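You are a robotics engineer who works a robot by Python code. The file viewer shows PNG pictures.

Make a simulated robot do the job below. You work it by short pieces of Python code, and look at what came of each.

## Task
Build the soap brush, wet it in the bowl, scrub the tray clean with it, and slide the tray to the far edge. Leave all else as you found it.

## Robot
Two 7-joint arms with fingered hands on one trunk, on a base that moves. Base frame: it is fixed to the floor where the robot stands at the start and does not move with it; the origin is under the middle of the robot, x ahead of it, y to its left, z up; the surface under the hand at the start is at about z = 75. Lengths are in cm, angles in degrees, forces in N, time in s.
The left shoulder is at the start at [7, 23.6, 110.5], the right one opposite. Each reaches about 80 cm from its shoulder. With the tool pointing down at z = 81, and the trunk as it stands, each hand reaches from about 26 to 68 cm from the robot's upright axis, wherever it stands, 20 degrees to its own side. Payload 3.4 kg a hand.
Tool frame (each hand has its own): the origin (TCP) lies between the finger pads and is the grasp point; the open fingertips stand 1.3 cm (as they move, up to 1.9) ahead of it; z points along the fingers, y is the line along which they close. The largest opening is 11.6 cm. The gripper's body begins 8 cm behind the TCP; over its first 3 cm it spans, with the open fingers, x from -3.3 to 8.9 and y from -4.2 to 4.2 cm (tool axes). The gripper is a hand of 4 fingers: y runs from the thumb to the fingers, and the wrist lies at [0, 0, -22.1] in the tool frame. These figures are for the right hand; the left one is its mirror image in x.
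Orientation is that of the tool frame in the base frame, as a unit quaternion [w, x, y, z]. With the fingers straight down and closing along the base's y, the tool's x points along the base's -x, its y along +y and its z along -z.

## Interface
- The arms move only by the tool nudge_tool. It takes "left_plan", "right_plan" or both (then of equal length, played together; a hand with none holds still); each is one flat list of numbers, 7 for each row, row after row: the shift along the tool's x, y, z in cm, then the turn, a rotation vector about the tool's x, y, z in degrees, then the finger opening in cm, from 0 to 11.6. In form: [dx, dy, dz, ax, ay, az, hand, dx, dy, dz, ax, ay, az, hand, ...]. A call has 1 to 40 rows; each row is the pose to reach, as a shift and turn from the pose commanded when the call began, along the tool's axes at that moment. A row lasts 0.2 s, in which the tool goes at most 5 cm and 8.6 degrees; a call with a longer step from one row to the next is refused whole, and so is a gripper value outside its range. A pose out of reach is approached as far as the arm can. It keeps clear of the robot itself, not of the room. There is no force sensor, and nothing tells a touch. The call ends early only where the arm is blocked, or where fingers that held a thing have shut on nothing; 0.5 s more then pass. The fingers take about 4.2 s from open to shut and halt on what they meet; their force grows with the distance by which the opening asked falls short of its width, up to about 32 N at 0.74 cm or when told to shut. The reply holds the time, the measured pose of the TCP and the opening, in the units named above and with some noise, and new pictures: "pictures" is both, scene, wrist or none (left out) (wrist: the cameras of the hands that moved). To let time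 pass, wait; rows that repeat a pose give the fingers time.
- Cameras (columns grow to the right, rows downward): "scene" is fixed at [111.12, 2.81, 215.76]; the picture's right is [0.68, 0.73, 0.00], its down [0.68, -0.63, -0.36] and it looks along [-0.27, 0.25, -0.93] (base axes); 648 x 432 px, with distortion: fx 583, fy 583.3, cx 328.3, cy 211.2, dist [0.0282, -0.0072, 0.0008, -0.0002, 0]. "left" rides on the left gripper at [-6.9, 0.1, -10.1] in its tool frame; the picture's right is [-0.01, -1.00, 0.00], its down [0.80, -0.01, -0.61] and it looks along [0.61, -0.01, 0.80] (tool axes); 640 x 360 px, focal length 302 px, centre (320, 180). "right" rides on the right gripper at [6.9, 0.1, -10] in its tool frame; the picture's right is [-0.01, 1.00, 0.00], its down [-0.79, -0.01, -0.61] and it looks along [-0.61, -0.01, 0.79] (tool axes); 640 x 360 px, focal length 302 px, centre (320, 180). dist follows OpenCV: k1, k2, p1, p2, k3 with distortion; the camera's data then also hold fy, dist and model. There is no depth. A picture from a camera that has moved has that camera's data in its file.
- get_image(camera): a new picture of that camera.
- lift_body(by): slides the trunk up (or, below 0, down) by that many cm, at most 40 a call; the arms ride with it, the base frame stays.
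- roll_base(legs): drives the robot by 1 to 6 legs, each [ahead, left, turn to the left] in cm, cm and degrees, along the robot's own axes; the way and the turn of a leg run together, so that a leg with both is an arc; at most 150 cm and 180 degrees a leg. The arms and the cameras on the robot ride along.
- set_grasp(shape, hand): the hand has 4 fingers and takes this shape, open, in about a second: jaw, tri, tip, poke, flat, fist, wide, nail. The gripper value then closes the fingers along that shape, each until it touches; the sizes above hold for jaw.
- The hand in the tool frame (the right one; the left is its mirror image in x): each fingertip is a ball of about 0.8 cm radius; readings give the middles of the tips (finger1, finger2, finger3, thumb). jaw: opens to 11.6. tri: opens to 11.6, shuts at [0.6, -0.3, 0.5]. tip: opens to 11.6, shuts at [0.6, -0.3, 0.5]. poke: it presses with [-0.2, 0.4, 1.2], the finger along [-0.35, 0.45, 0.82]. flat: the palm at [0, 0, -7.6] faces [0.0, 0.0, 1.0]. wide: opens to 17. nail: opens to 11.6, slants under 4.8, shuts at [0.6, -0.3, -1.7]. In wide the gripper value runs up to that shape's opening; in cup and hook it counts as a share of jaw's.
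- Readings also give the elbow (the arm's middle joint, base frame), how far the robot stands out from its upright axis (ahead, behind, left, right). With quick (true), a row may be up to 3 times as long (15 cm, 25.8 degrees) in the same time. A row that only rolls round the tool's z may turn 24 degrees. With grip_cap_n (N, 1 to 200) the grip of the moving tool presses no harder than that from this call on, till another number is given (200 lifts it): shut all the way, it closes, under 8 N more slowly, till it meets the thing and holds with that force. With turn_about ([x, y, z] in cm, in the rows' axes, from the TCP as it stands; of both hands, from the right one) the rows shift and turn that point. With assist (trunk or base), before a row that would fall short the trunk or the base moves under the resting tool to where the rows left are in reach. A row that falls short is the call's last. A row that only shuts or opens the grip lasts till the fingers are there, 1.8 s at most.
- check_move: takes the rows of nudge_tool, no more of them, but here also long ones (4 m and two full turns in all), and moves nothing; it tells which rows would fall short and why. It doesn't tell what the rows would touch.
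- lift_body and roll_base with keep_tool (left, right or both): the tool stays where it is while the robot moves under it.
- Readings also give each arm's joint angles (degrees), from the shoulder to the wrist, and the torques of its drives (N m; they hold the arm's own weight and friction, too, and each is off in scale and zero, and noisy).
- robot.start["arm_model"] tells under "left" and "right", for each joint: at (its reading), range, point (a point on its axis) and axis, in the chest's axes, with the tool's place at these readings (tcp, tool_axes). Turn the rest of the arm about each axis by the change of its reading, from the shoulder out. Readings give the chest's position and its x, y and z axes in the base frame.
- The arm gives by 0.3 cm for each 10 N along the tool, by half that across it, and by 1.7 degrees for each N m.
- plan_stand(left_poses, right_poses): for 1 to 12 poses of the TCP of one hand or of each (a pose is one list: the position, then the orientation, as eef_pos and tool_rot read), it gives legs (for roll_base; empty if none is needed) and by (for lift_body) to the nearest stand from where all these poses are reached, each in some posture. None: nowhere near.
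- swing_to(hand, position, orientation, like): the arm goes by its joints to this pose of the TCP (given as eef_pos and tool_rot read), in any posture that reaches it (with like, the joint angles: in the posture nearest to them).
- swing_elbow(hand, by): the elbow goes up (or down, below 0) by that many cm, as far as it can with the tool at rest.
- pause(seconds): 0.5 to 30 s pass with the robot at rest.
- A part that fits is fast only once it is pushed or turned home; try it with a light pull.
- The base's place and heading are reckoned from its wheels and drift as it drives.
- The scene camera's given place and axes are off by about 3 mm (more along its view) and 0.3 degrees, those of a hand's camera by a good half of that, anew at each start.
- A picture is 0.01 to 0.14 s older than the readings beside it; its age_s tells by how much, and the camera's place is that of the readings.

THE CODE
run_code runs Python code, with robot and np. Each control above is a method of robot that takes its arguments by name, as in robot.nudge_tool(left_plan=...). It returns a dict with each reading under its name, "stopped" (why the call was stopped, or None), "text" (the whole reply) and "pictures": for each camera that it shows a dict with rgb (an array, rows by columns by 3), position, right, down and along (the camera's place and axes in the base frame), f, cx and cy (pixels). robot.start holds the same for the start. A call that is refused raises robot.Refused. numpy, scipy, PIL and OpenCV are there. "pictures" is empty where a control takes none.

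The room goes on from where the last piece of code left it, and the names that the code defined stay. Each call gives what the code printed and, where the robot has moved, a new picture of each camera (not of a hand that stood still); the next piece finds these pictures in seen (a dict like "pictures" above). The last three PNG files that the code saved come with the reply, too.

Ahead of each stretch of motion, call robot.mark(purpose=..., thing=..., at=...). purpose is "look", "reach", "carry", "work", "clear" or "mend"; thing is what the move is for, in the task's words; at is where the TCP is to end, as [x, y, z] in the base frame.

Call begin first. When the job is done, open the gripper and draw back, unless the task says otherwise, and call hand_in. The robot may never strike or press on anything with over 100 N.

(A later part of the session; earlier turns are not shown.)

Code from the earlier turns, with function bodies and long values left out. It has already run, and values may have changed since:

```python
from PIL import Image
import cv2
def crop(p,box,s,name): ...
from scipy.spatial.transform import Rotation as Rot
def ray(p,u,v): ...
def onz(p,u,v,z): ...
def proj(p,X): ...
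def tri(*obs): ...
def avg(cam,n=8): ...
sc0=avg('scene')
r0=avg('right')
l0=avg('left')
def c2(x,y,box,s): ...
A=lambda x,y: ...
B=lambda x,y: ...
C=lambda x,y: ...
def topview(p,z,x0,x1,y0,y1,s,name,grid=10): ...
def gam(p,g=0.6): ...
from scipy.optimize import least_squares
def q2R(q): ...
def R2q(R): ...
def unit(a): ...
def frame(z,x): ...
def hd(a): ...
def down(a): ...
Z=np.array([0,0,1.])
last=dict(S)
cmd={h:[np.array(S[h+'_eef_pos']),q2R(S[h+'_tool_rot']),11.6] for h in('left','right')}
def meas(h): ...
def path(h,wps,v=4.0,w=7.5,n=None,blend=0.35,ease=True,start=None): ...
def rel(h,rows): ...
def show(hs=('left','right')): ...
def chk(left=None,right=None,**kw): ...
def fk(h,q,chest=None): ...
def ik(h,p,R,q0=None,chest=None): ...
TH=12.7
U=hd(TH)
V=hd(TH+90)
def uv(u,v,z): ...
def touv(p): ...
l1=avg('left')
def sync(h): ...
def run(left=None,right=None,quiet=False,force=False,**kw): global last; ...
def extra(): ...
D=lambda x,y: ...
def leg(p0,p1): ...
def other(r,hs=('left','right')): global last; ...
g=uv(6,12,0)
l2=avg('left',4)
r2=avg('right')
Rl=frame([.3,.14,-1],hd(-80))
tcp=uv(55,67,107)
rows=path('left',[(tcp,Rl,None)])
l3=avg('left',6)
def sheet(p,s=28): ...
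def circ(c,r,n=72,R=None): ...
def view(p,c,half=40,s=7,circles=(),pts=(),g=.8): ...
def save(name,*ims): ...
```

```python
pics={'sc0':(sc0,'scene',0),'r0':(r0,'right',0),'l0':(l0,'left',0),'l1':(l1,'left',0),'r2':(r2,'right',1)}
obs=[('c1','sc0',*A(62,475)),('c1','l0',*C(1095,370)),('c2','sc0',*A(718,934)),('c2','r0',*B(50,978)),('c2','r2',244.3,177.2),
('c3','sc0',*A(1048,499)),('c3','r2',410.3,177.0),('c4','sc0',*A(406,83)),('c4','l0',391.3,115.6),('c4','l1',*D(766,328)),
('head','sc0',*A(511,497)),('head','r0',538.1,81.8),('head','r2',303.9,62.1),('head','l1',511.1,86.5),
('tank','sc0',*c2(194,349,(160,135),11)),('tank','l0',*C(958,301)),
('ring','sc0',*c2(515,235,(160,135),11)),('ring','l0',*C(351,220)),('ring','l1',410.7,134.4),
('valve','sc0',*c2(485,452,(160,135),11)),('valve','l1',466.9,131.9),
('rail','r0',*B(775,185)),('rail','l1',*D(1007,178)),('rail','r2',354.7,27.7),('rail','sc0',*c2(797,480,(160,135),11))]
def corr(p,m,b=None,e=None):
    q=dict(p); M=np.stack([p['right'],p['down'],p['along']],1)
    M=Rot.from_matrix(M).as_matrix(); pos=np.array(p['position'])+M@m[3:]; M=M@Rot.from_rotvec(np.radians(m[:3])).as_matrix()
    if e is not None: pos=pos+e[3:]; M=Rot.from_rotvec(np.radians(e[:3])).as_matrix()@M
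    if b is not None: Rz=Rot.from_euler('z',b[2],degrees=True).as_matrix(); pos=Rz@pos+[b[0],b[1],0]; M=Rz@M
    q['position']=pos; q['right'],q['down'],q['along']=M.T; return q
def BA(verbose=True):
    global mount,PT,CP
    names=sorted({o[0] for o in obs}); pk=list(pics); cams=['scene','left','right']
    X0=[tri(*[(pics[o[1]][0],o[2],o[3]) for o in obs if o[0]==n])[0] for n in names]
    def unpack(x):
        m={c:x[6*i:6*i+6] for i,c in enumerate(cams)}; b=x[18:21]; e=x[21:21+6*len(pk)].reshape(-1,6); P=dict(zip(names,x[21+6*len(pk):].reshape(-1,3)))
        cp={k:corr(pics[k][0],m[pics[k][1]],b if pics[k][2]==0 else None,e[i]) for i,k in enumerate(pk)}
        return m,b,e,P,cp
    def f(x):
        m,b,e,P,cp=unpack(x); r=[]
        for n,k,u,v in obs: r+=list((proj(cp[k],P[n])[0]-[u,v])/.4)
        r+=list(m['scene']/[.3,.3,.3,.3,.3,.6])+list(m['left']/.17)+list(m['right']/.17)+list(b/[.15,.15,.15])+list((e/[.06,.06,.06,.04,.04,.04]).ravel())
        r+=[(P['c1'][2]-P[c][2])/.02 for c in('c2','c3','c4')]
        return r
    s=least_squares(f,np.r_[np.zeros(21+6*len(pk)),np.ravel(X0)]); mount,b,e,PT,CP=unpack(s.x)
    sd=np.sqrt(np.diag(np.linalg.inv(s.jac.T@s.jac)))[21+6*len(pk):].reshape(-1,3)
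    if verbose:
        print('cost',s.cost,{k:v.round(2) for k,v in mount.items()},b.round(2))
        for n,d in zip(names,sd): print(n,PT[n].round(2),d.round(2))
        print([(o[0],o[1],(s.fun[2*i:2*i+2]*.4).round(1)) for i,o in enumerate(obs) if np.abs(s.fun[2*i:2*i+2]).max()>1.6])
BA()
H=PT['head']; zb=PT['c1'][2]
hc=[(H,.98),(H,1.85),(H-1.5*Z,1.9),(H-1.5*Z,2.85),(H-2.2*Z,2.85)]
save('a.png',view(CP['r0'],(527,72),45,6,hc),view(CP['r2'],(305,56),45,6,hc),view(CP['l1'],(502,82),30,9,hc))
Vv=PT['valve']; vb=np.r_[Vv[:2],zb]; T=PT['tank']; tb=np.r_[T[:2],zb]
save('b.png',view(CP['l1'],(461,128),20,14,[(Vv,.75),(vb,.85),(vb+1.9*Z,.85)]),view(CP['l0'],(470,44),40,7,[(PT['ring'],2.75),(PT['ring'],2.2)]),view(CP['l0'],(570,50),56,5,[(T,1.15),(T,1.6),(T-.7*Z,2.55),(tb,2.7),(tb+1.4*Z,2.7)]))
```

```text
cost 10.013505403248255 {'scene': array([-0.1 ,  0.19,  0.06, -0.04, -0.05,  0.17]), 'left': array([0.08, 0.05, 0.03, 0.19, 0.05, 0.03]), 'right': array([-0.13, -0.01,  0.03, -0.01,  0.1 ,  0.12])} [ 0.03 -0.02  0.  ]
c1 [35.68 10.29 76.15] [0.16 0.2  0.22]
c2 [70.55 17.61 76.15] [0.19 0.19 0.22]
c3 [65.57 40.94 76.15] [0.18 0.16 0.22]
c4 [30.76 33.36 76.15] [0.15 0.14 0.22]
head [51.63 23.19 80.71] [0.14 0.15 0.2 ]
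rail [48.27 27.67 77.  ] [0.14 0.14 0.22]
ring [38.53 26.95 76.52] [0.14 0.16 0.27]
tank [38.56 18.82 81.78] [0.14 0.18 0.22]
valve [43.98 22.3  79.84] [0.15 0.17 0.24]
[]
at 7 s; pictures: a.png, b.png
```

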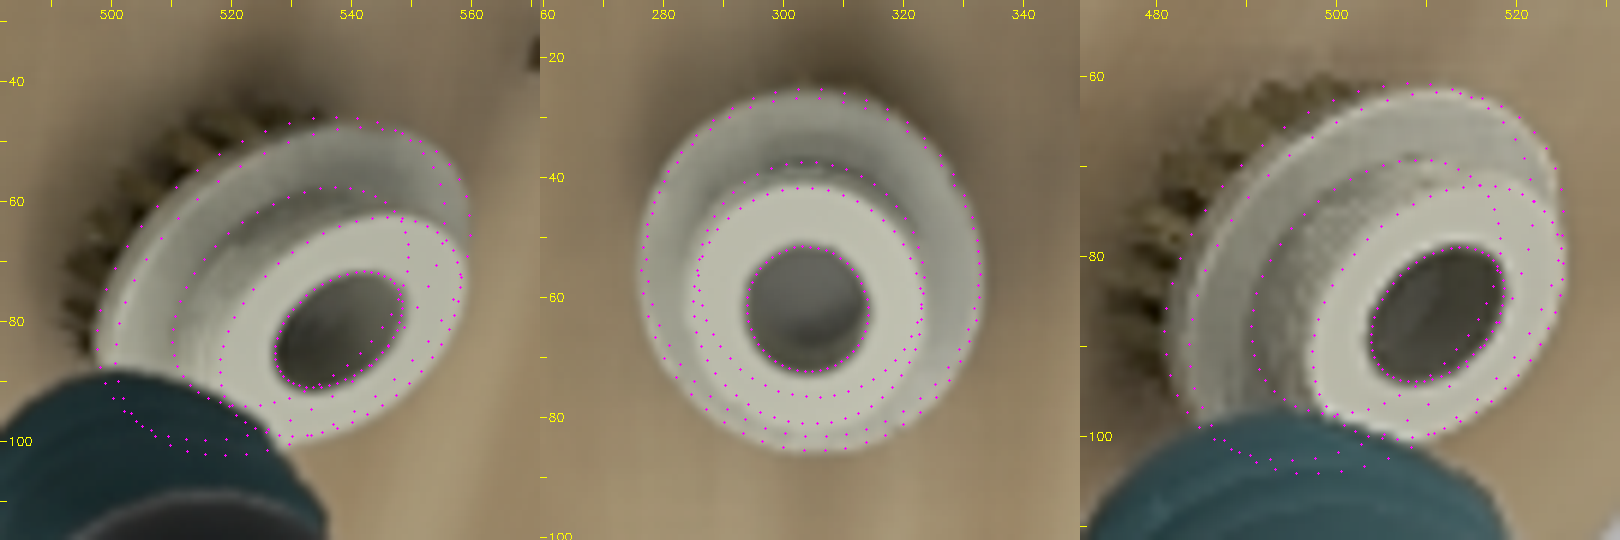

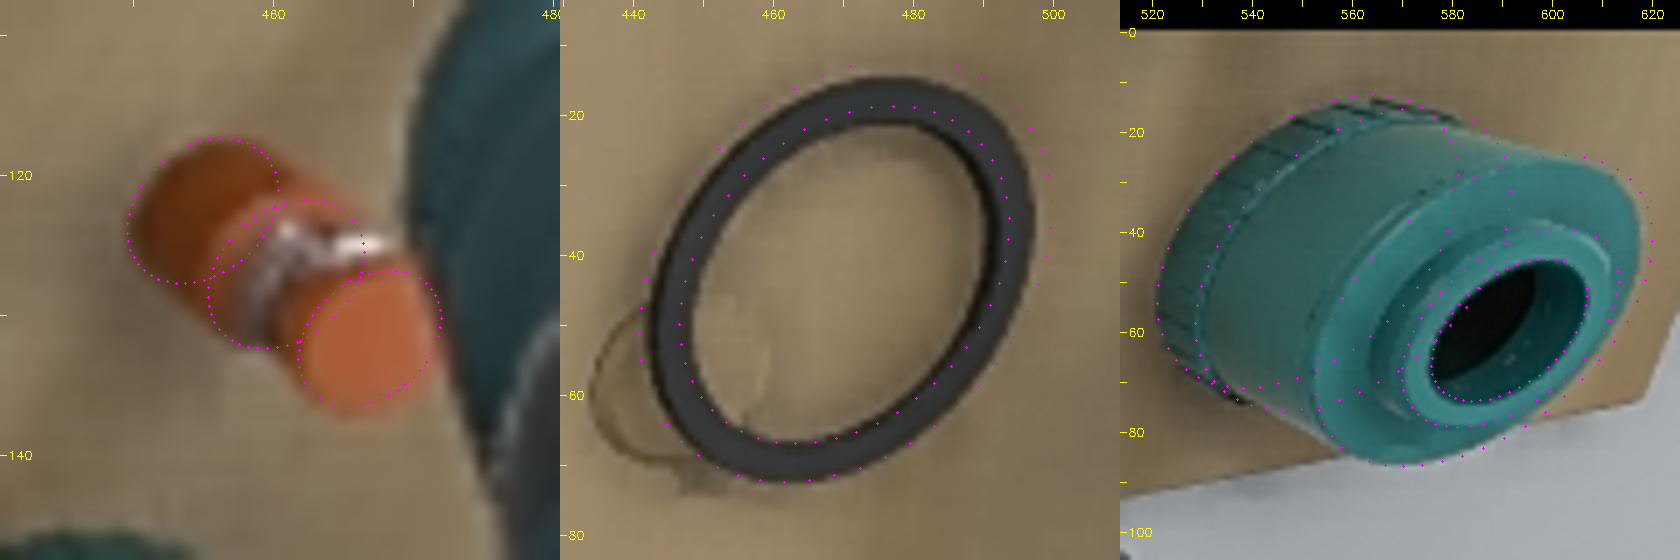

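```python
robot.mark(purpose='reach',thing='valve of the soap brush',at=list(PT['valve']))
last=robot.set_grasp(shape='tip',hand='right')
print(last['right_fingertips'],last['right_opening'],extra())
# ring tilt from its outline in l0 / l1
from scipy import ndimage as ndi
def edges(p,c,r,R=None,w=.35,n=60,sign=1,chan=None,keep=None):
    g=p['rgb'].astype(float).mean(2) if chan is None else chan(p['rgb'].astype(float)); out=[]
    rr=np.linspace(r-w,r+w,29); Q=np.stack([proj(p,circ(c,x,n,R)) for x in rr],1)
    for i,q in enumerate(Q):
        if keep is not None and not keep(360*i/n,q[14]): continue
        if q.min()<1 or q[:,0].max()>g.shape[1]-2 or q[:,1].max()>g.shape[0]-2: continue
        s=np.gradient(ndi.gaussian_filter1d(ndi.map_coordinates(g,[q[:,1],q[:,0]],order=1),1.2))*sign; k=s.argmax()
        if 1<k<27: wts=np.clip(s-.6*s[k],0,None)*(np.abs(np.arange(29)-k)<6); out.append((wts[:,None]*q).sum(0)/wts.sum())
    return np.array(out)
def cres(p,E,c,r,nv=Z):
    out=[]
    for u,v in E:
        o,d=ray(p,u,v); X=o+d*((c-o)@nv)/(d@nv); out.append(np.linalg.norm(X-c)-r)
    return out
E={k:(edges(CP[k],PT['ring'],2.62,w=.3),edges(CP[k],PT['ring'],2.05,w=.3,sign=-1)) for k in('l0','l1','sc0')}
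def f(x):
    nv=unit([x[3],x[4],1]); r=[]
    for k,(a,b) in E.items(): w={'l0':1,'l1':.6,'sc0':.3}[k]; r+=list(w*np.array(cres(CP[k],a,x[:3],x[5],nv)+cres(CP[k],b,x[:3],x[6],nv)))
    return r
s=least_squares(f,np.r_[PT['ring'],0,0,2.6,2.05],loss='soft_l1',f_scale=.03); print(s.x.round(3),np.std(s.fun))
print('disc',onz(CP['l0'],446.5,58,zb+.2),onz(CP['l1'],396.5,134.5,zb+.2))
```

```text
[[1.96, 6.56, 0.55], [-1.87, 6.61, 0.49], [-1.88, -6.59, 0.48], [1.83, -6.53, 0.45]] 11.56 []
[ 3.8450e+01  2.6977e+01  7.6579e+01  5.5000e-02 -5.3000e-02  2.6550e+00
  2.0180e+00] 0.02953858219775271
disc [37.14662419 28.81065148 76.35031643] [37.15576566 28.70321623 76.35031643]
at 8 s; pictures: scene
```

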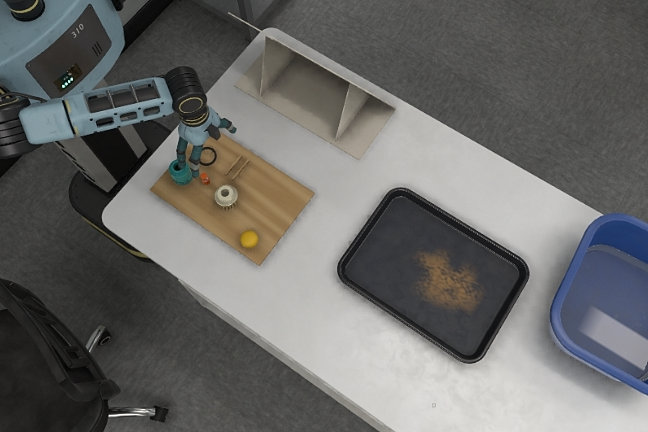

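```python
ringc=s.x[:3].copy(); ringn=unit([s.x[3],s.x[4],1])
last=robot.set_grasp(shape='nail',hand='left')
print(last['left_fingertips'],last['left_opening'],extra())
Rv=down(200); pv=PT['valve']-Rv.apply([.8,-.25,0])+4.0*Z
L=path('left',[(uv(48,33,106.5),down(-60),7.5),(uv(46,29.5,96),down(-53),6.3)],n=17)
Rr=path('right',[(pv+5*Z,Rv,5.5),(pv,Rv,3.2)],n=17)
print([touv(p).tolist() for p,_,_ in L[5:]])
robot.mark(purpose='reach',thing='valve of the soap brush',at=list(pv))
run(left=L,right=Rr)
print(last['left_fingertips'],last['right_fingertips'])
l4=avg('left',6); r4=avg('right',6)
crop(gam(l4,.8),(0,0,640,360),2,'a.png'); crop(gam(r4,.8),(0,0,640,360),2,'b.png')
```

```text
[[-1.91, 6.62, 0.51], [1.87, 6.59, 0.5], [2.0, -6.6, 0.46], [-1.93, -6.51, 0.56]] 11.6 []
[[51.85, 51.71, 106.78], [51.26, 48.82, 106.73], [50.66, 45.94, 106.69], [50.07, 43.05, 106.65], [49.47, 40.16, 106.61], [48.88, 37.28, 106.56], [48.3, 34.66, 106.15], [47.74, 32.77, 104.74], [47.21, 31.61, 102.33], [46.68, 30.69, 99.58], [46.24, 29.91, 97.24], [46.0, 29.5, 96.0]]
left pos [38.31 38.92 96.11] err [-0.08  0.03  0.11] rot err [ 0.1  0.1 -0.2] open 6.33 
  q [130.7, 49.6, -120.1, 120.1, -66.8, 80.4, 86.0] tq [9.38, -2.63, 4.3, -1.71, 0.0, 0.05, -0.06] elbow [16.3, 59.72, 122.32]
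right pos [44.53 22.81 83.87] err [-0.11 -0.    0.03] rot err [-0.2 -0.   0. ] open 3.1 
  q [118.8, 3.3, -128.9, 95.6, -59.0, 55.0, 154.5] tq [11.72, 2.58, 4.99, -3.17, -0.06, 0.09, 0.04] elbow [39.5, -2.35, 122.33]
t 14.0 stopped None chest [3.44, 13.19, 110.71]
[[-1.9, 4.03, -0.31], [1.95, 3.89, -0.31], [1.91, -3.93, -0.3], [-1.9, -3.92, -0.38]] [[1.97, 2.39, 0.52], [-1.87, 2.41, 0.62], [-1.94, -2.47, 0.41], [1.9, -2.41, 0.55]]
at 14 s; pictures: scene, right, left, a.png, b.png
```

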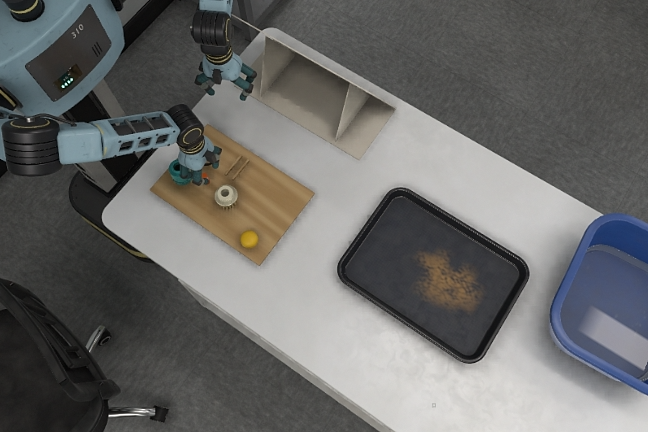

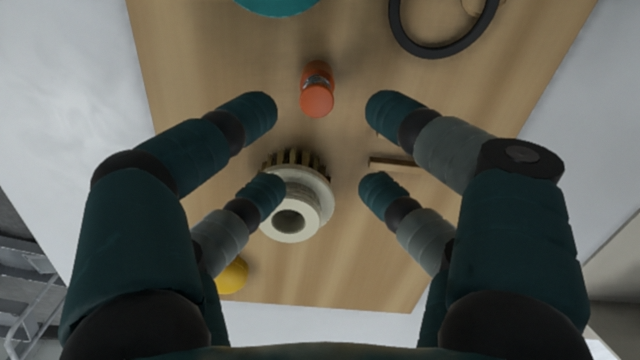

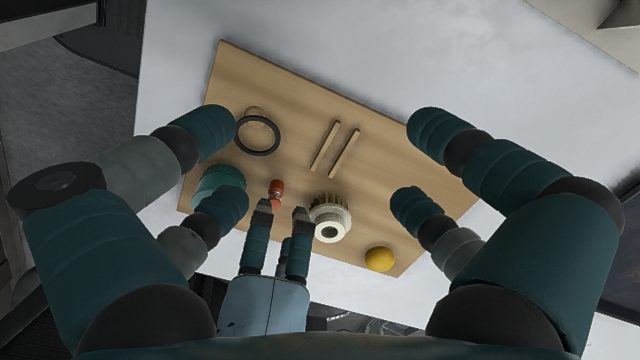

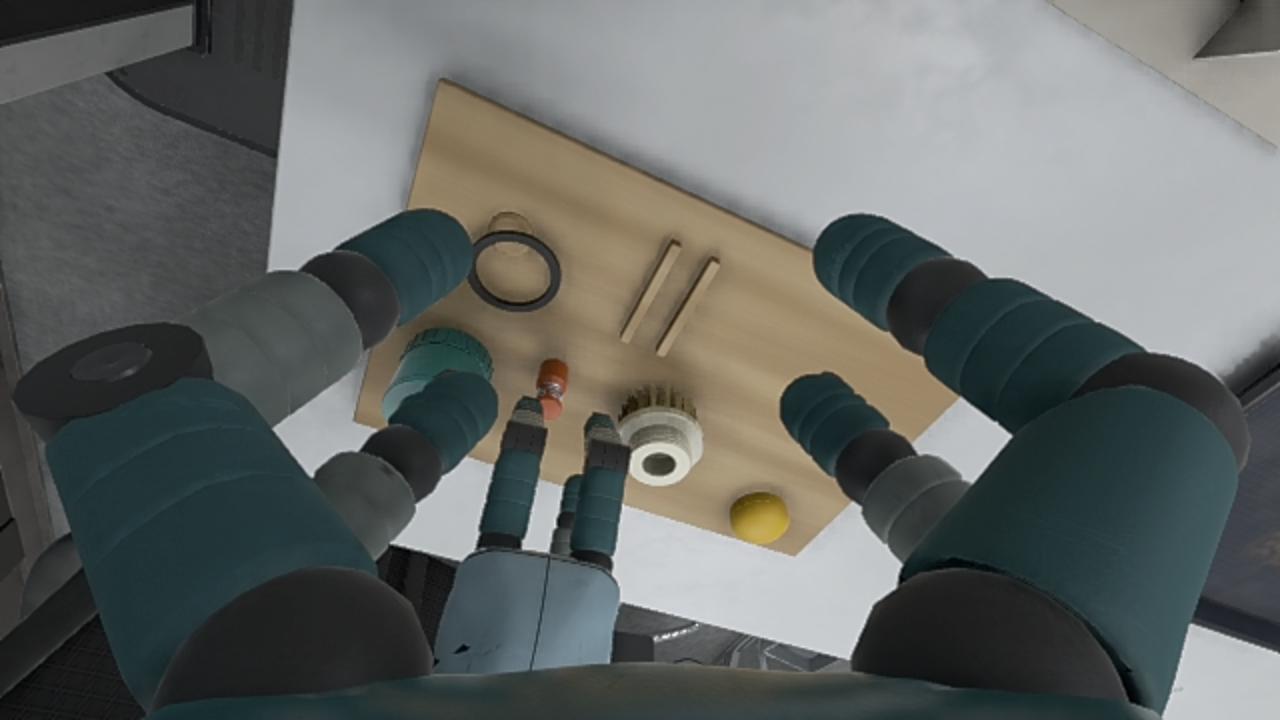

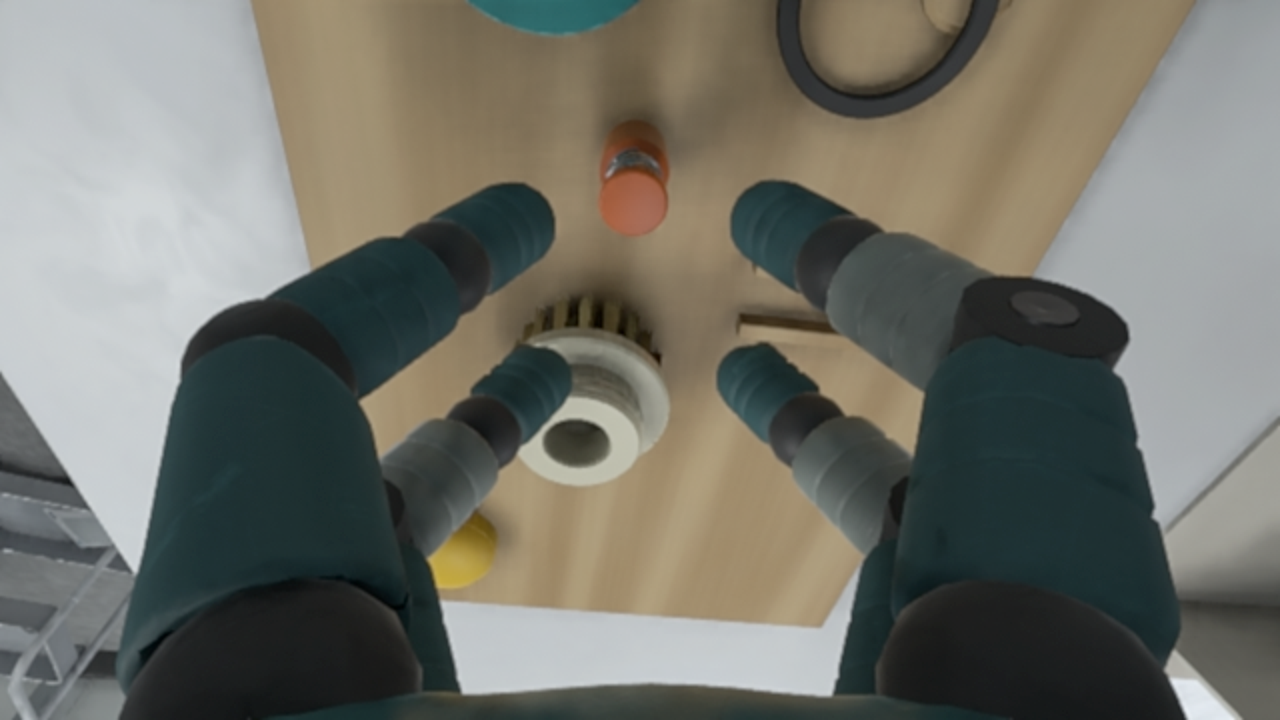

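```python
cl4=corr(l4,mount['left']); cr4=corr(r4,mount['right'])
vc=[(Vv,.78),(vb,.85),(vb+1.7*Z,.85)]
save('a.png',view(cr4,Vv-1.5*Z,35,10,vc),view(cr4,H-1.5*Z,52,6.7,hc))
save('b.png',view(cl4,Vv-1.5*Z,20,13,vc),view(cl4,H-1.5*Z,30,8.7,hc),view(cl4,ringc,30,8.7,[(ringc,2.63),(ringc,2.05)]))
save('c.png',view(cr4,PT['c3'],12,15,pts=[PT['c3']]),view(cl4,PT['c4'],12,15,pts=[PT['c4']]),view(cl4,PT['c1'],12,15,pts=[PT['c1']]),view(cl4,PT['c2'],12,15,pts=[PT['c2']]))
```

```text
at 14 s; pictures: a.png, b.png, c.png
```

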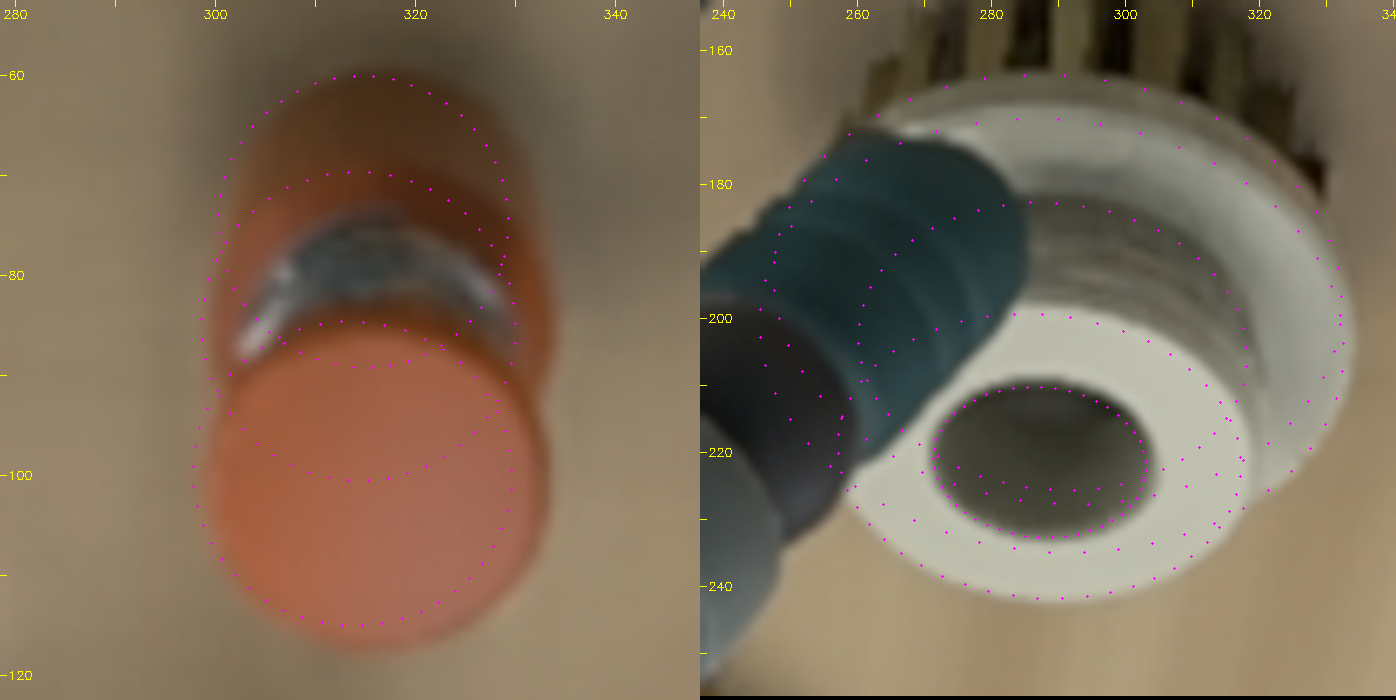

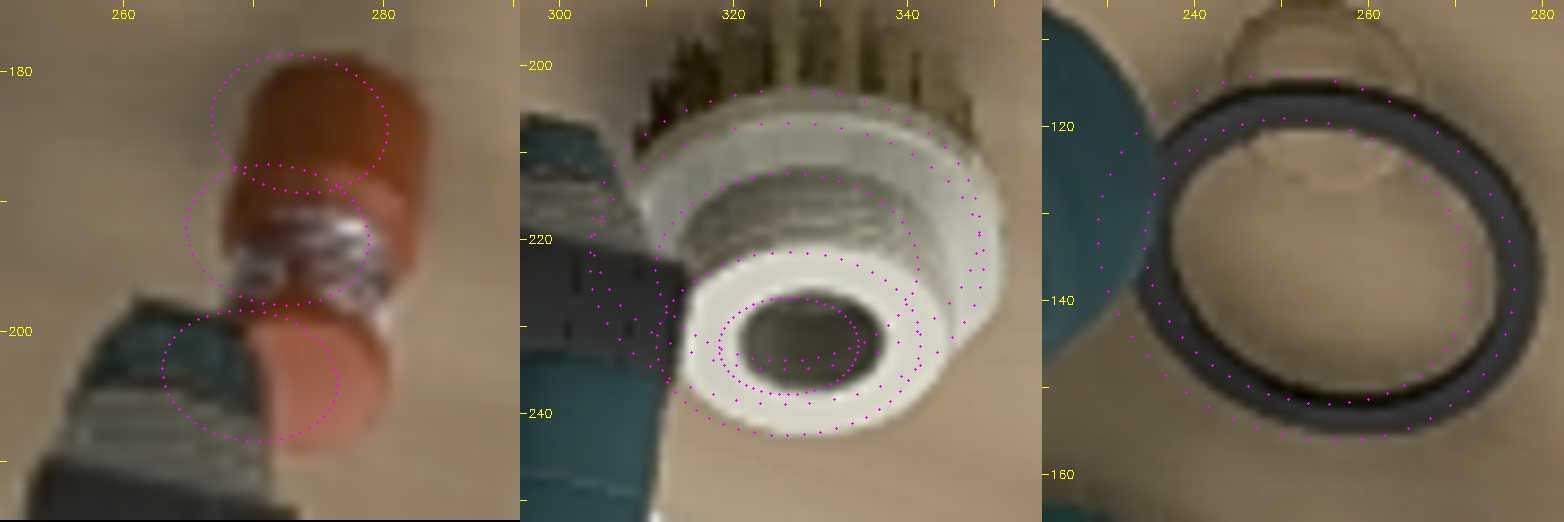

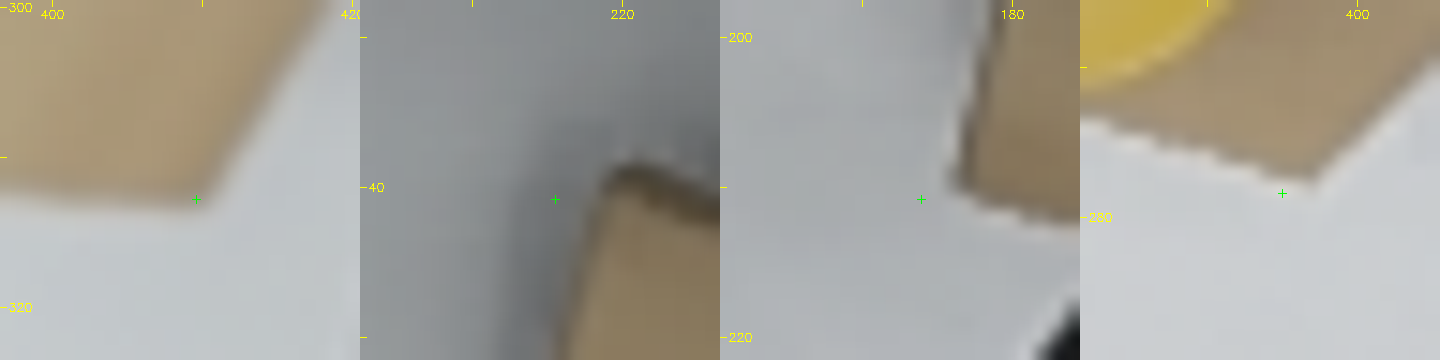

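```python
pics['l4']=(l4,'left',1); pics['r4']=(r4,'right',1)
obs+=[('valve','r4',316.3,101.8),('head','r4',288.1,221.0),('c3','r4',410.6,313.5),('valve','l4',273.7,204.4),('head','l4',329.2,231.6),('ring','l4',256.4,136.0),('c4','l4',219.4,39.8),('c1','l4',176.9,210.4),('c2','l4',397.2,277.9)]
BA()
H=PT['head']; Vv=PT['valve']; zb=PT['c1'][2]
cr4=corr(r4,mount['right']); cl4=corr(l4,mount['left'])
print('valve by right cam',onz(cr4,316.3,101.8,Vv[2]),'head',onz(cr4,288.1,221,H[2]))
def tipsw(h,p=None):
    P,R=meas(h); return P+R.apply(last[h+'_fingertips'])
def ballc(p,c,r=.8):
    d=unit(c-p['position']); return (c,r,frame(d,p['right']))
tr=tipsw('right'); tl=tipsw('left')
save('a.png',view(cr4,(320,150),110,5,[ballc(cr4,c) for c in tr]))
save('b.png',view(cl4,(320,170),150,4,[ballc(cl4,c) for c in list(tl)+list(tr)]))
```

```text
cost 18.018123653710802 {'scene': array([-0.1 ,  0.23,  0.09, -0.02, -0.04,  0.16]), 'left': array([ 0.11,  0.02,  0.06,  0.03, -0.01, -0.01]), 'right': array([-0.01,  0.05, -0.01,  0.04,  0.19,  0.26])} [ 0.05 -0.01  0.03]
c1 [35.72 10.44 76.06] [0.1  0.14 0.16]
c2 [70.59 17.76 76.05] [0.13 0.12 0.16]
c3 [65.62 41.12 76.06] [0.12 0.11 0.16]
c4 [30.78 33.57 76.06] [0.08 0.08 0.16]
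head [51.7  23.33 80.58] [0.09 0.1  0.15]
rail [48.32 27.81 76.89] [0.09 0.1  0.17]
ring [38.55 27.08 76.38] [0.07 0.1  0.2 ]
tank [38.6  18.98 81.7 ] [0.09 0.14 0.18]
valve [44.07 22.51 79.9 ] [0.08 0.1  0.16]
[]
valve by right cam [44.0430011  22.52985584 79.90165723] head [51.67595745 23.33898088 80.58139667]
at 14 s; pictures: a.png, b.png
```

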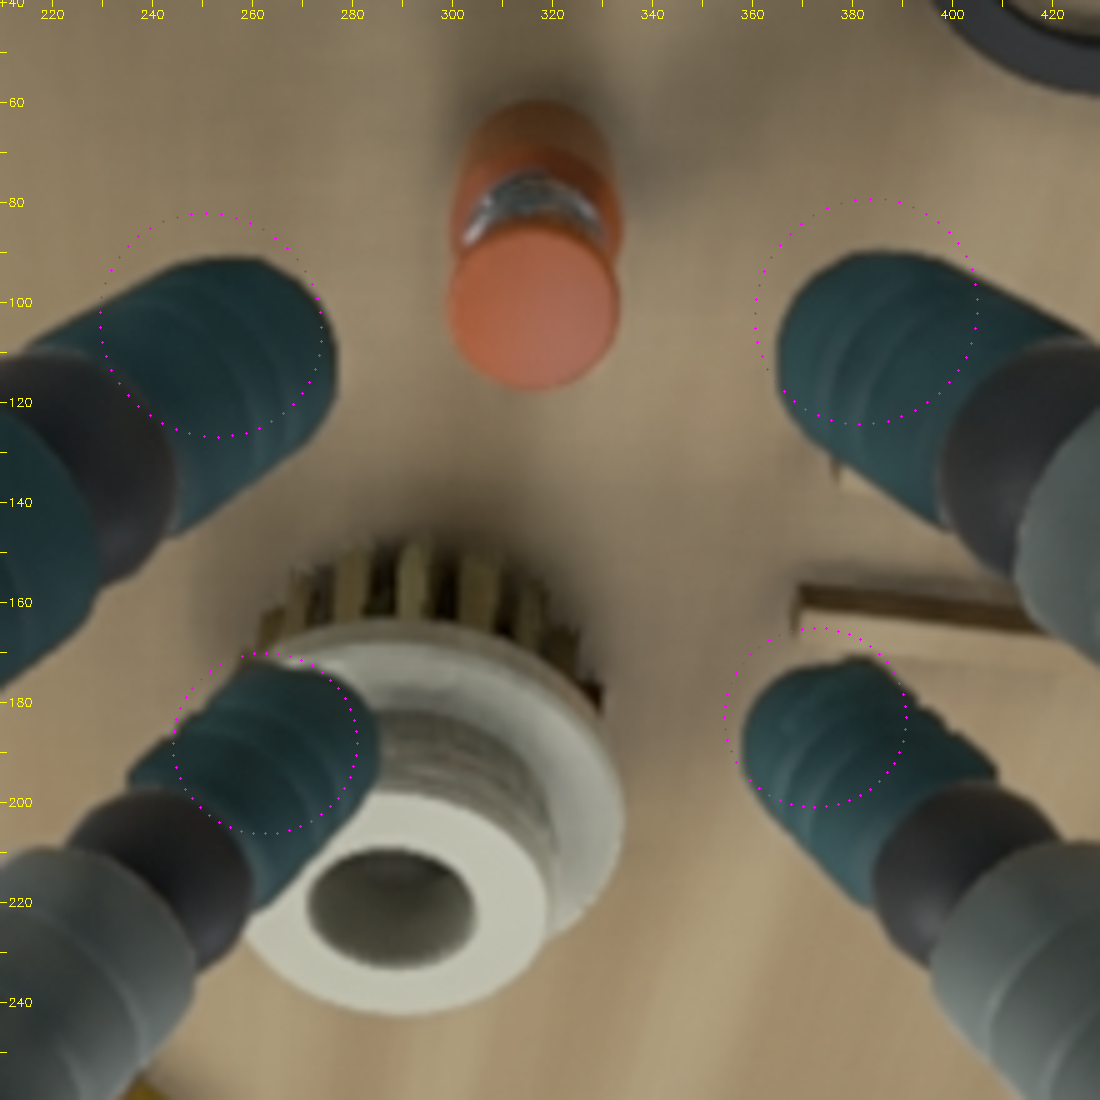

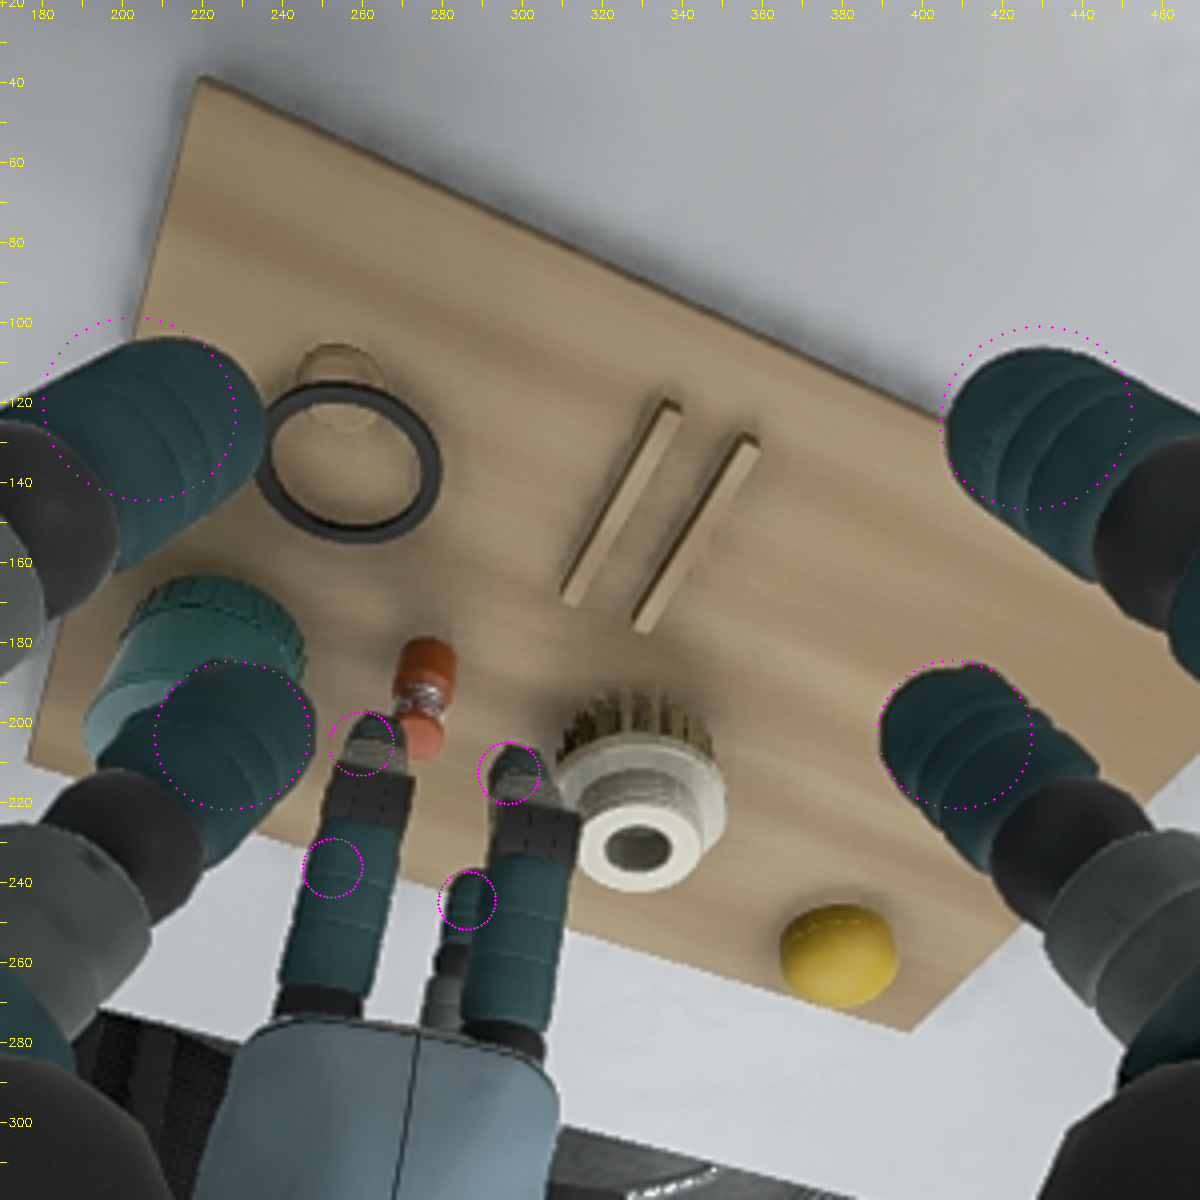

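```python
def camtool(p,h):
    P,R=meas(h); q={k:p[k] for k in('f','cx','cy')}; q['position']=R.inv().apply(p['position']-P)
    for k in('right','down','along'): q[k]=R.inv().apply(p[k])
    return q
CT={'right':camtool(r4,'right'),'left':camtool(l4,'left')}; print(CT)
tipobs=[('right',(1.9,-2.4,.5),256.5,111.5),('right',(1.9,2.4,.5),385.5,110),('right',(-1.9,-2.4,.5),269.3,188.7),('right',(-1.9,2.4,.5),374.8,189),
('left',(-1.9,3.94,-.33),212.5,125.5),('left',(-1.9,-3.94,-.33),428.5,127.5),('left',(1.9,3.94,-.33),229.5,203),('left',(1.9,-3.94,-.33),407.5,203.5)]
def BA(verbose=True):
    global mount,PT,CP,armoff
    names=sorted({o[0] for o in obs}); pk=list(pics); cams=['scene','left','right']; n0=27+6*len(pk)
    X0=[tri(*[(pics[o[1]][0],o[2],o[3]) for o in obs if o[0]==n])[0] for n in names]
    def unpack(x):
        m={c:x[6*i:6*i+6] for i,c in enumerate(cams)}; b=x[18:21]; ao={'scene':np.zeros(6),'left':np.r_[0,0,0,x[21:24]],'right':np.r_[0,0,0,x[24:27]]}
        e=x[27:n0].reshape(-1,6); P=dict(zip(names,x[n0:].reshape(-1,3)))
        cp={k:corr(pics[k][0],m[pics[k][1]],b if pics[k][2]==0 else None,e[i]+ao[pics[k][1]]) for i,k in enumerate(pk)}
        return m,b,e,P,cp,ao
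    def f(x):
        m,b,e,P,cp,ao=unpack(x); r=[]
        for n,k,u,v in obs: r+=list((proj(cp[k],P[n])[0]-[u,v])/.4)
        for h,X,u,v in tipobs: r+=list((proj(corr(CT[h],m[h]),X)[0]-[u,v])/2)
        r+=list(m['scene']/[.3,.3,.3,.3,.3,.6])+list(m['left']/.17)+list(m['right']/.17)+list(b/[.15,.15,.15])+list((e/[.08,.08,.08,.06,.06,.06]).ravel())+list(x[21:27]/.1)
        r+=[(P['c1'][2]-P[c][2])/.02 for c in('c2','c3','c4')]
        return r
    s=least_squares(f,np.r_[np.zeros(n0),np.ravel(X0)]); mount,b,e,PT,CP,armoff=unpack(s.x)
    sd=np.sqrt(np.diag(np.linalg.inv(s.jac.T@s.jac)))[n0:].reshape(-1,3)
    if verbose:
        print('cost',s.cost,{k:v.round(2) for k,v in mount.items()},b.round(2),s.x[21:27].round(2))
        for n,d in zip(names,sd): print(n,PT[n].round(2),d.round(2))
        print([(o[0],o[1],(s.fun[2*i:2*i+2]*.4).round(1)) for i,o in enumerate(obs) if np.abs(s.fun[2*i:2*i+2]).max()>1.6])
BA()
H=PT['head']; Vv=PT['valve']; zb=PT['c1'][2]
cr4=corr(r4,mount['right']); cl4=corr(l4,mount['left'])
dz=armoff['right'][5]
print('valve by right cam',onz(cr4,316.3,101.8,Vv[2]-dz),'head',onz(cr4,288.1,221,H[2]-dz))
print('valve foot edge',onz(cr4,316.5,59.7,zb-dz)-.86*hd(200))
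```

```text
{'right': {'f': 301.8, 'cx': 320.0, 'cy': 180.0, 'position': array([  6.77086766,   0.06393881, -10.07562221]), 'right': array([-0.00893418,  0.99995499, -0.00274407]), 'down': array([-0.79344033, -0.00876595, -0.6087223 ]), 'along': array([-0.60865255, -0.00330422,  0.79339595])}, 'left': {'f': 301.8, 'cx': 320.0, 'cy': 180.0, 'position': array([ -6.75212413,   0.03314498, -10.14791709]), 'right': array([-0.00879272, -0.99998396, -0.00258032]), 'down': array([ 0.79677156, -0.00536651, -0.60423073]), 'along': array([ 0.60419489, -0.00733278,  0.79681466])}}
cost 19.436553360740092 {'scene': array([-0.09,  0.2 ,  0.12, -0.01, -0.02, -0.02]), 'left': array([ 0.01,  0.01,  0.07, -0.03, -0.08, -0.14]), 'right': array([-0.07, -0.01,  0.01, -0.08,  0.02,  0.1 ])} [-0.01 -0.05  0.02] [-0.07 -0.07  0.01  0.07  0.07 -0.01]
c1 [35.57 10.31 76.07] [0.11 0.14 0.16]
c2 [70.52 17.63 76.07] [0.14 0.12 0.16]
c3 [65.54 41.   76.08] [0.14 0.12 0.16]
c4 [30.63 33.49 76.07] [0.1  0.1  0.16]
head [51.6  23.21 80.59] [0.1  0.1  0.14]
rail [48.22 27.71 76.88] [0.1  0.1  0.16]
ring [38.42 26.98 76.36] [0.1  0.11 0.19]
tank [38.47 18.86 81.73] [0.11 0.14 0.18]
valve [43.96 22.4  79.92] [0.1  0.1  0.15]
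[]
valve by right cam [43.88499365 22.33439764 79.93198115] head [51.53526483 23.1406657  80.60390343]
valve foot edge [43.86461274 22.30951413 76.08673882]
at 14 s; pictures: none, as the robot has not moved
```

```python
def tilt(a,t):  # tool x at heading a, dipped by t degrees
    c,s_=np.cos(np.radians(t)),np.sin(np.radians(t)); return frame(-Z*c-hd(a)*s_,hd(a)*c-Z*s_)
def toolpose(h,p):
    c=CT[h]; Mt=Rot.from_matrix(np.stack([c['right'],c['down'],c['along']],1)); Mw=Rot.from_matrix(np.stack([p['right'],p['down'],p['along']],1))
    R=Mw*Mt.inv(); return p['position']-R.apply(c['position']),R
def shot(h,n=6): return corr(avg(h,n),mount[h])
PIN=np.array([1.9,0,.5]); Rv=tilt(200,10); gv=np.array([43.88,22.33,79.55])
pv=gv-Rv.apply(PIN)+[.06,0,0]
robot.mark(purpose='reach',thing='valve of the soap brush',at=list(pv))
run(right=path('right',[(pv+1.8*Z,Rv,None),(pv,Rv,None)],v=1.3,w=4))
r5=shot('right'); l5=shot('left')
Vr=np.array([43.88,22.33,79.93]); vc=[(Vr,.8),(Vr-3.85*Z,.87)]
save('a.png',view(r5,(320,130),90,4,[ballc(r5,c) for c in tipsw('right')]+vc),view(l5,Vr,45,8))
print(tipsw('right').round(2))
```

```text
right pos [45.57 22.96 80.44] err [-0.05  0.02  0.07] rot err [-0.2  0.2 -0. ] open 3.1 
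  q [121.1, -1.5, -136.0, 101.6, -71.2, 41.3, 168.2] tq [10.23, 1.67, 3.44, -2.5, -0.21, -0.05, 0.1] elbow [38.66, -0.78, 122.9]
t 15.6 stopped None chest [3.45, 13.2, 110.71]
[[43.01 24.57 79.59]
 [46.58 25.89 80.14]
 [48.28 21.32 80.37]
 [44.72 20.09 79.58]]
at 16 s; pictures: scene, right, a.png
```

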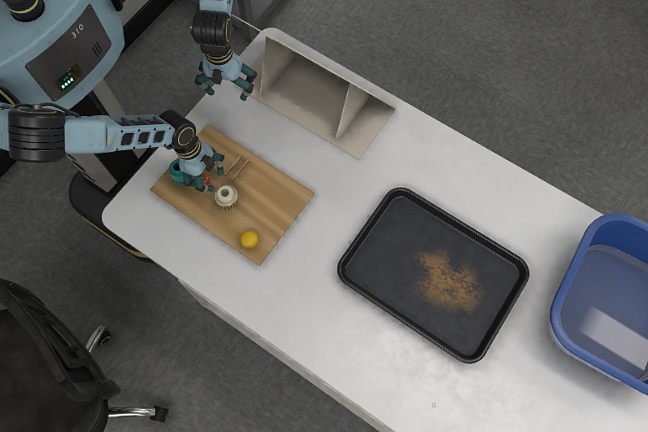

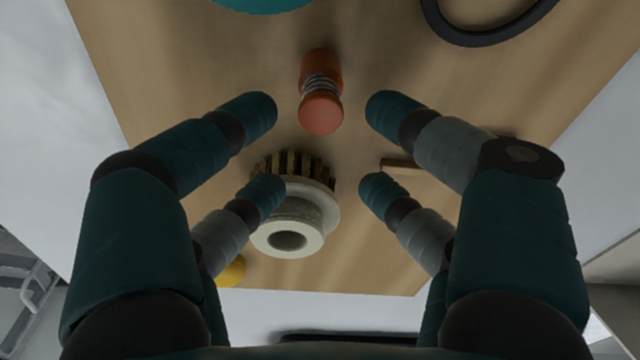

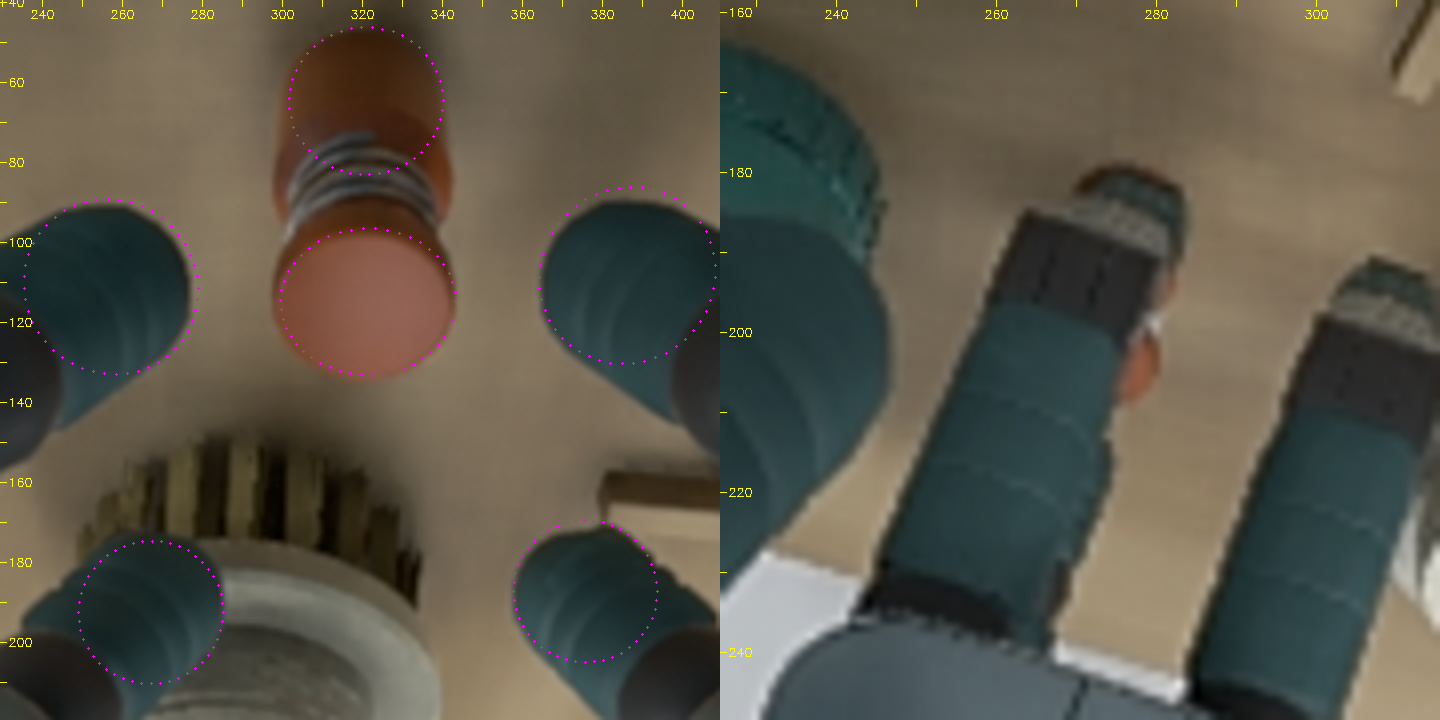

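```python
def hold(h,o=None,n=1): return [(cmd[h][0].copy(),cmd[h][1],cmd[h][2] if o is None else o)]*n
run(right=hold('right',0),grip_cap_n=8)
print(last['right_fingertips'])
r6=shot('right',3)
save('a.png',view(r6,(320,130),90,4,vc))
```

```text
right pos [45.55 22.97 80.42] err [-0.07  0.03  0.05] rot err [-0.2  0.2 -0. ] open 0.82 
  q [121.1, -1.5, -136.0, 101.5, -71.2, 41.3, 168.2] tq [10.89, 2.44, 3.78, -2.76, -0.18, -0.03, 0.11] elbow [38.66, -0.78, 122.9]
t 17.6 stopped None chest [3.44, 13.2, 110.71]
[[1.91, 1.55, 0.54], [-1.95, 0.57, 0.25], [-1.9, -0.67, 0.33], [1.81, -1.34, 0.45]]
at 18 s; pictures: scene, right, a.png
```

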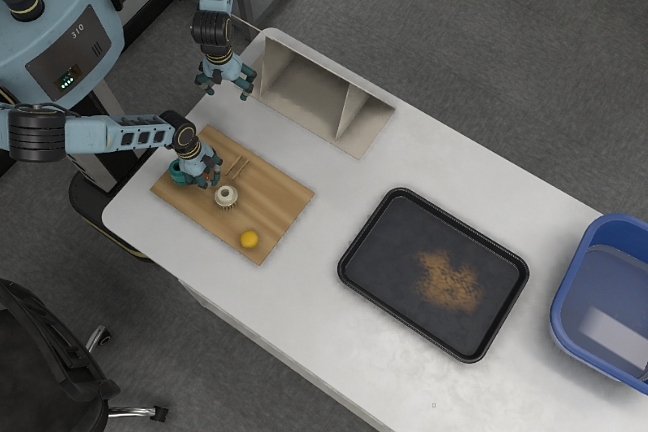

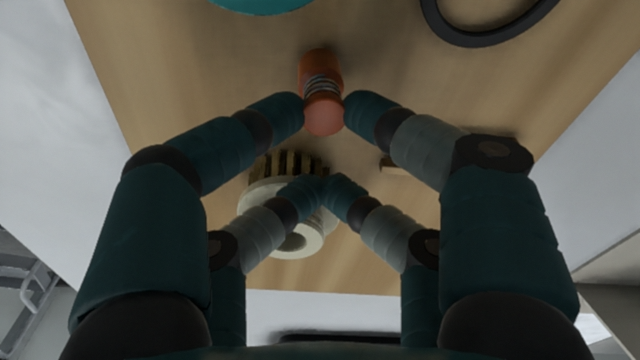

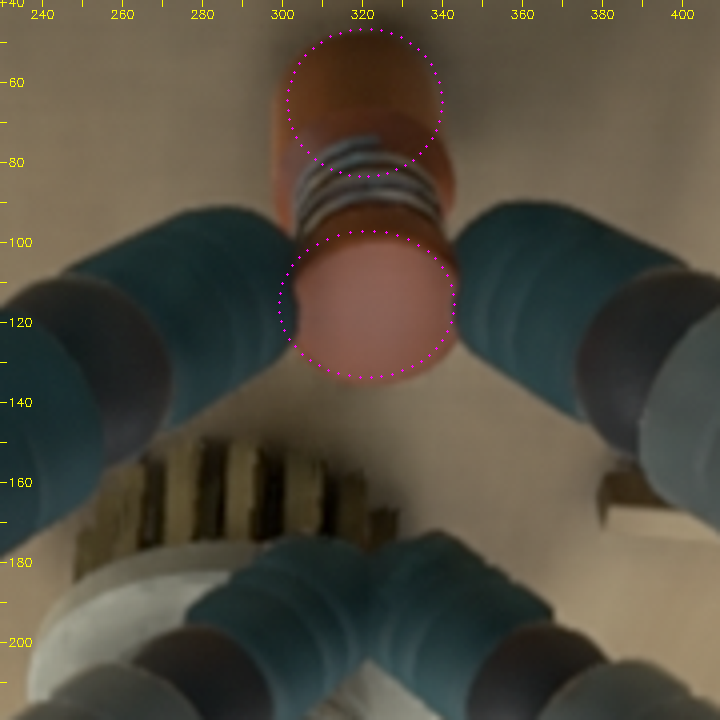

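```python
Hr=np.array([51.54,23.14,80.6]); Rv2=tilt(180,10)
g2=Hr+(3.47+.6)*Z; p2=g2-Rv2.apply(PIN)
robot.mark(purpose='carry',thing='valve of the soap brush',at=list(p2-2*Z))
run(right=path('right',[(pv+5.8*Z,tilt(194,10),None),(p2+.5*Z,Rv2,None),(p2,Rv2,None)],v=1.8,w=5,blend=.2))
r7=shot('right'); l7=shot('left')
vt=g2+.38*Z; vc=[(vt,.8),(vt-3.85*Z,.87),(Hr,.98),(Hr,1.87)]
save('a.png',view(r7,(320,85),70,5,vc),view(l7,Hr+Z,35,10,vc)); print(last['right_fingertips'])
```

```text
right pos [47.44 23.1  86.16] err [-0.04  0.04  0.06] rot err [-0.1  0.1 -0. ] open 0.0 
  q [126.0, 1.9, -131.8, 99.0, -63.4, 49.7, 168.7] tq [10.76, 1.96, 3.65, -3.68, -0.15, -0.04, 0.1] elbow [37.55, -2.19, 125.03]
t 19.1 stopped stopped in row 6 (right hand): the held thing left the tool; the commanded pose is now the measured one chest [3.48, 13.2, 110.71]
Traceback (most recent call last):
  File "code21", line 5, in <module>
    run(right=path('right',[(pv+5.8*Z,tilt(194,10),None),(p2+.5*Z,Rv2,None),(p2,Rv2,None)],v=1.8,w=5,blend=.2))
    ~~~^^^^^^^^^^^^^^^^^^^^^^^^^^^^^^^^^^^^^^^^^^^^^^^^^^^^^^^^^^^^^^^^^^^^^^^^^^^^^^^^^^^^^^^^^^^^^^^^^^^^^^^^
  File "code9", line 25, in run
    show(d.keys()); raise RuntimeError('ended early: '+str(last['stopped'])+str(ex))
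                    ^^^^^^^^^^^^^^^^^^^^^^^^^^^^^^^^^^^^^^^^^^^^^^^^^^^^^^^^^^^^^^^^
RuntimeError: ended early: stopped in row 6 (right hand): the held thing left the tool; the commanded pose is now the measured one['stopped in row 6 (right hand): the held thing left the tool; the commanded pose is now the measured one']
at 19 s; pictures: scene, right
```

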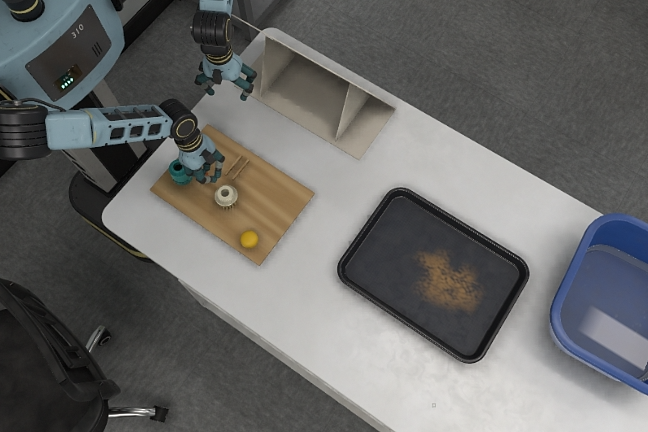

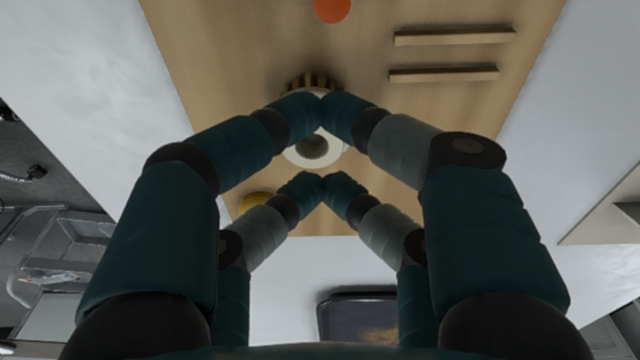

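```python
r7=shot('right'); l7=shot('left')
vc=[(Vr,.8),(Vr-3.85*Z,.87),(Hr,.98),(Hr,1.87)]
save('a.png',view(r7,(320,70),70,5,vc),view(l7,Vr,35,10,vc)); print(last['right_fingertips'])
crop(sheet(l3),(380,110,860,500),2.5,'b.png')
```

```text
[[1.88, 0.62, 0.42], [-1.98, 0.49, 0.47], [-1.87, -0.61, 0.46], [1.91, -0.67, 0.31]]
at 19 s; pictures: a.png, b.png
```

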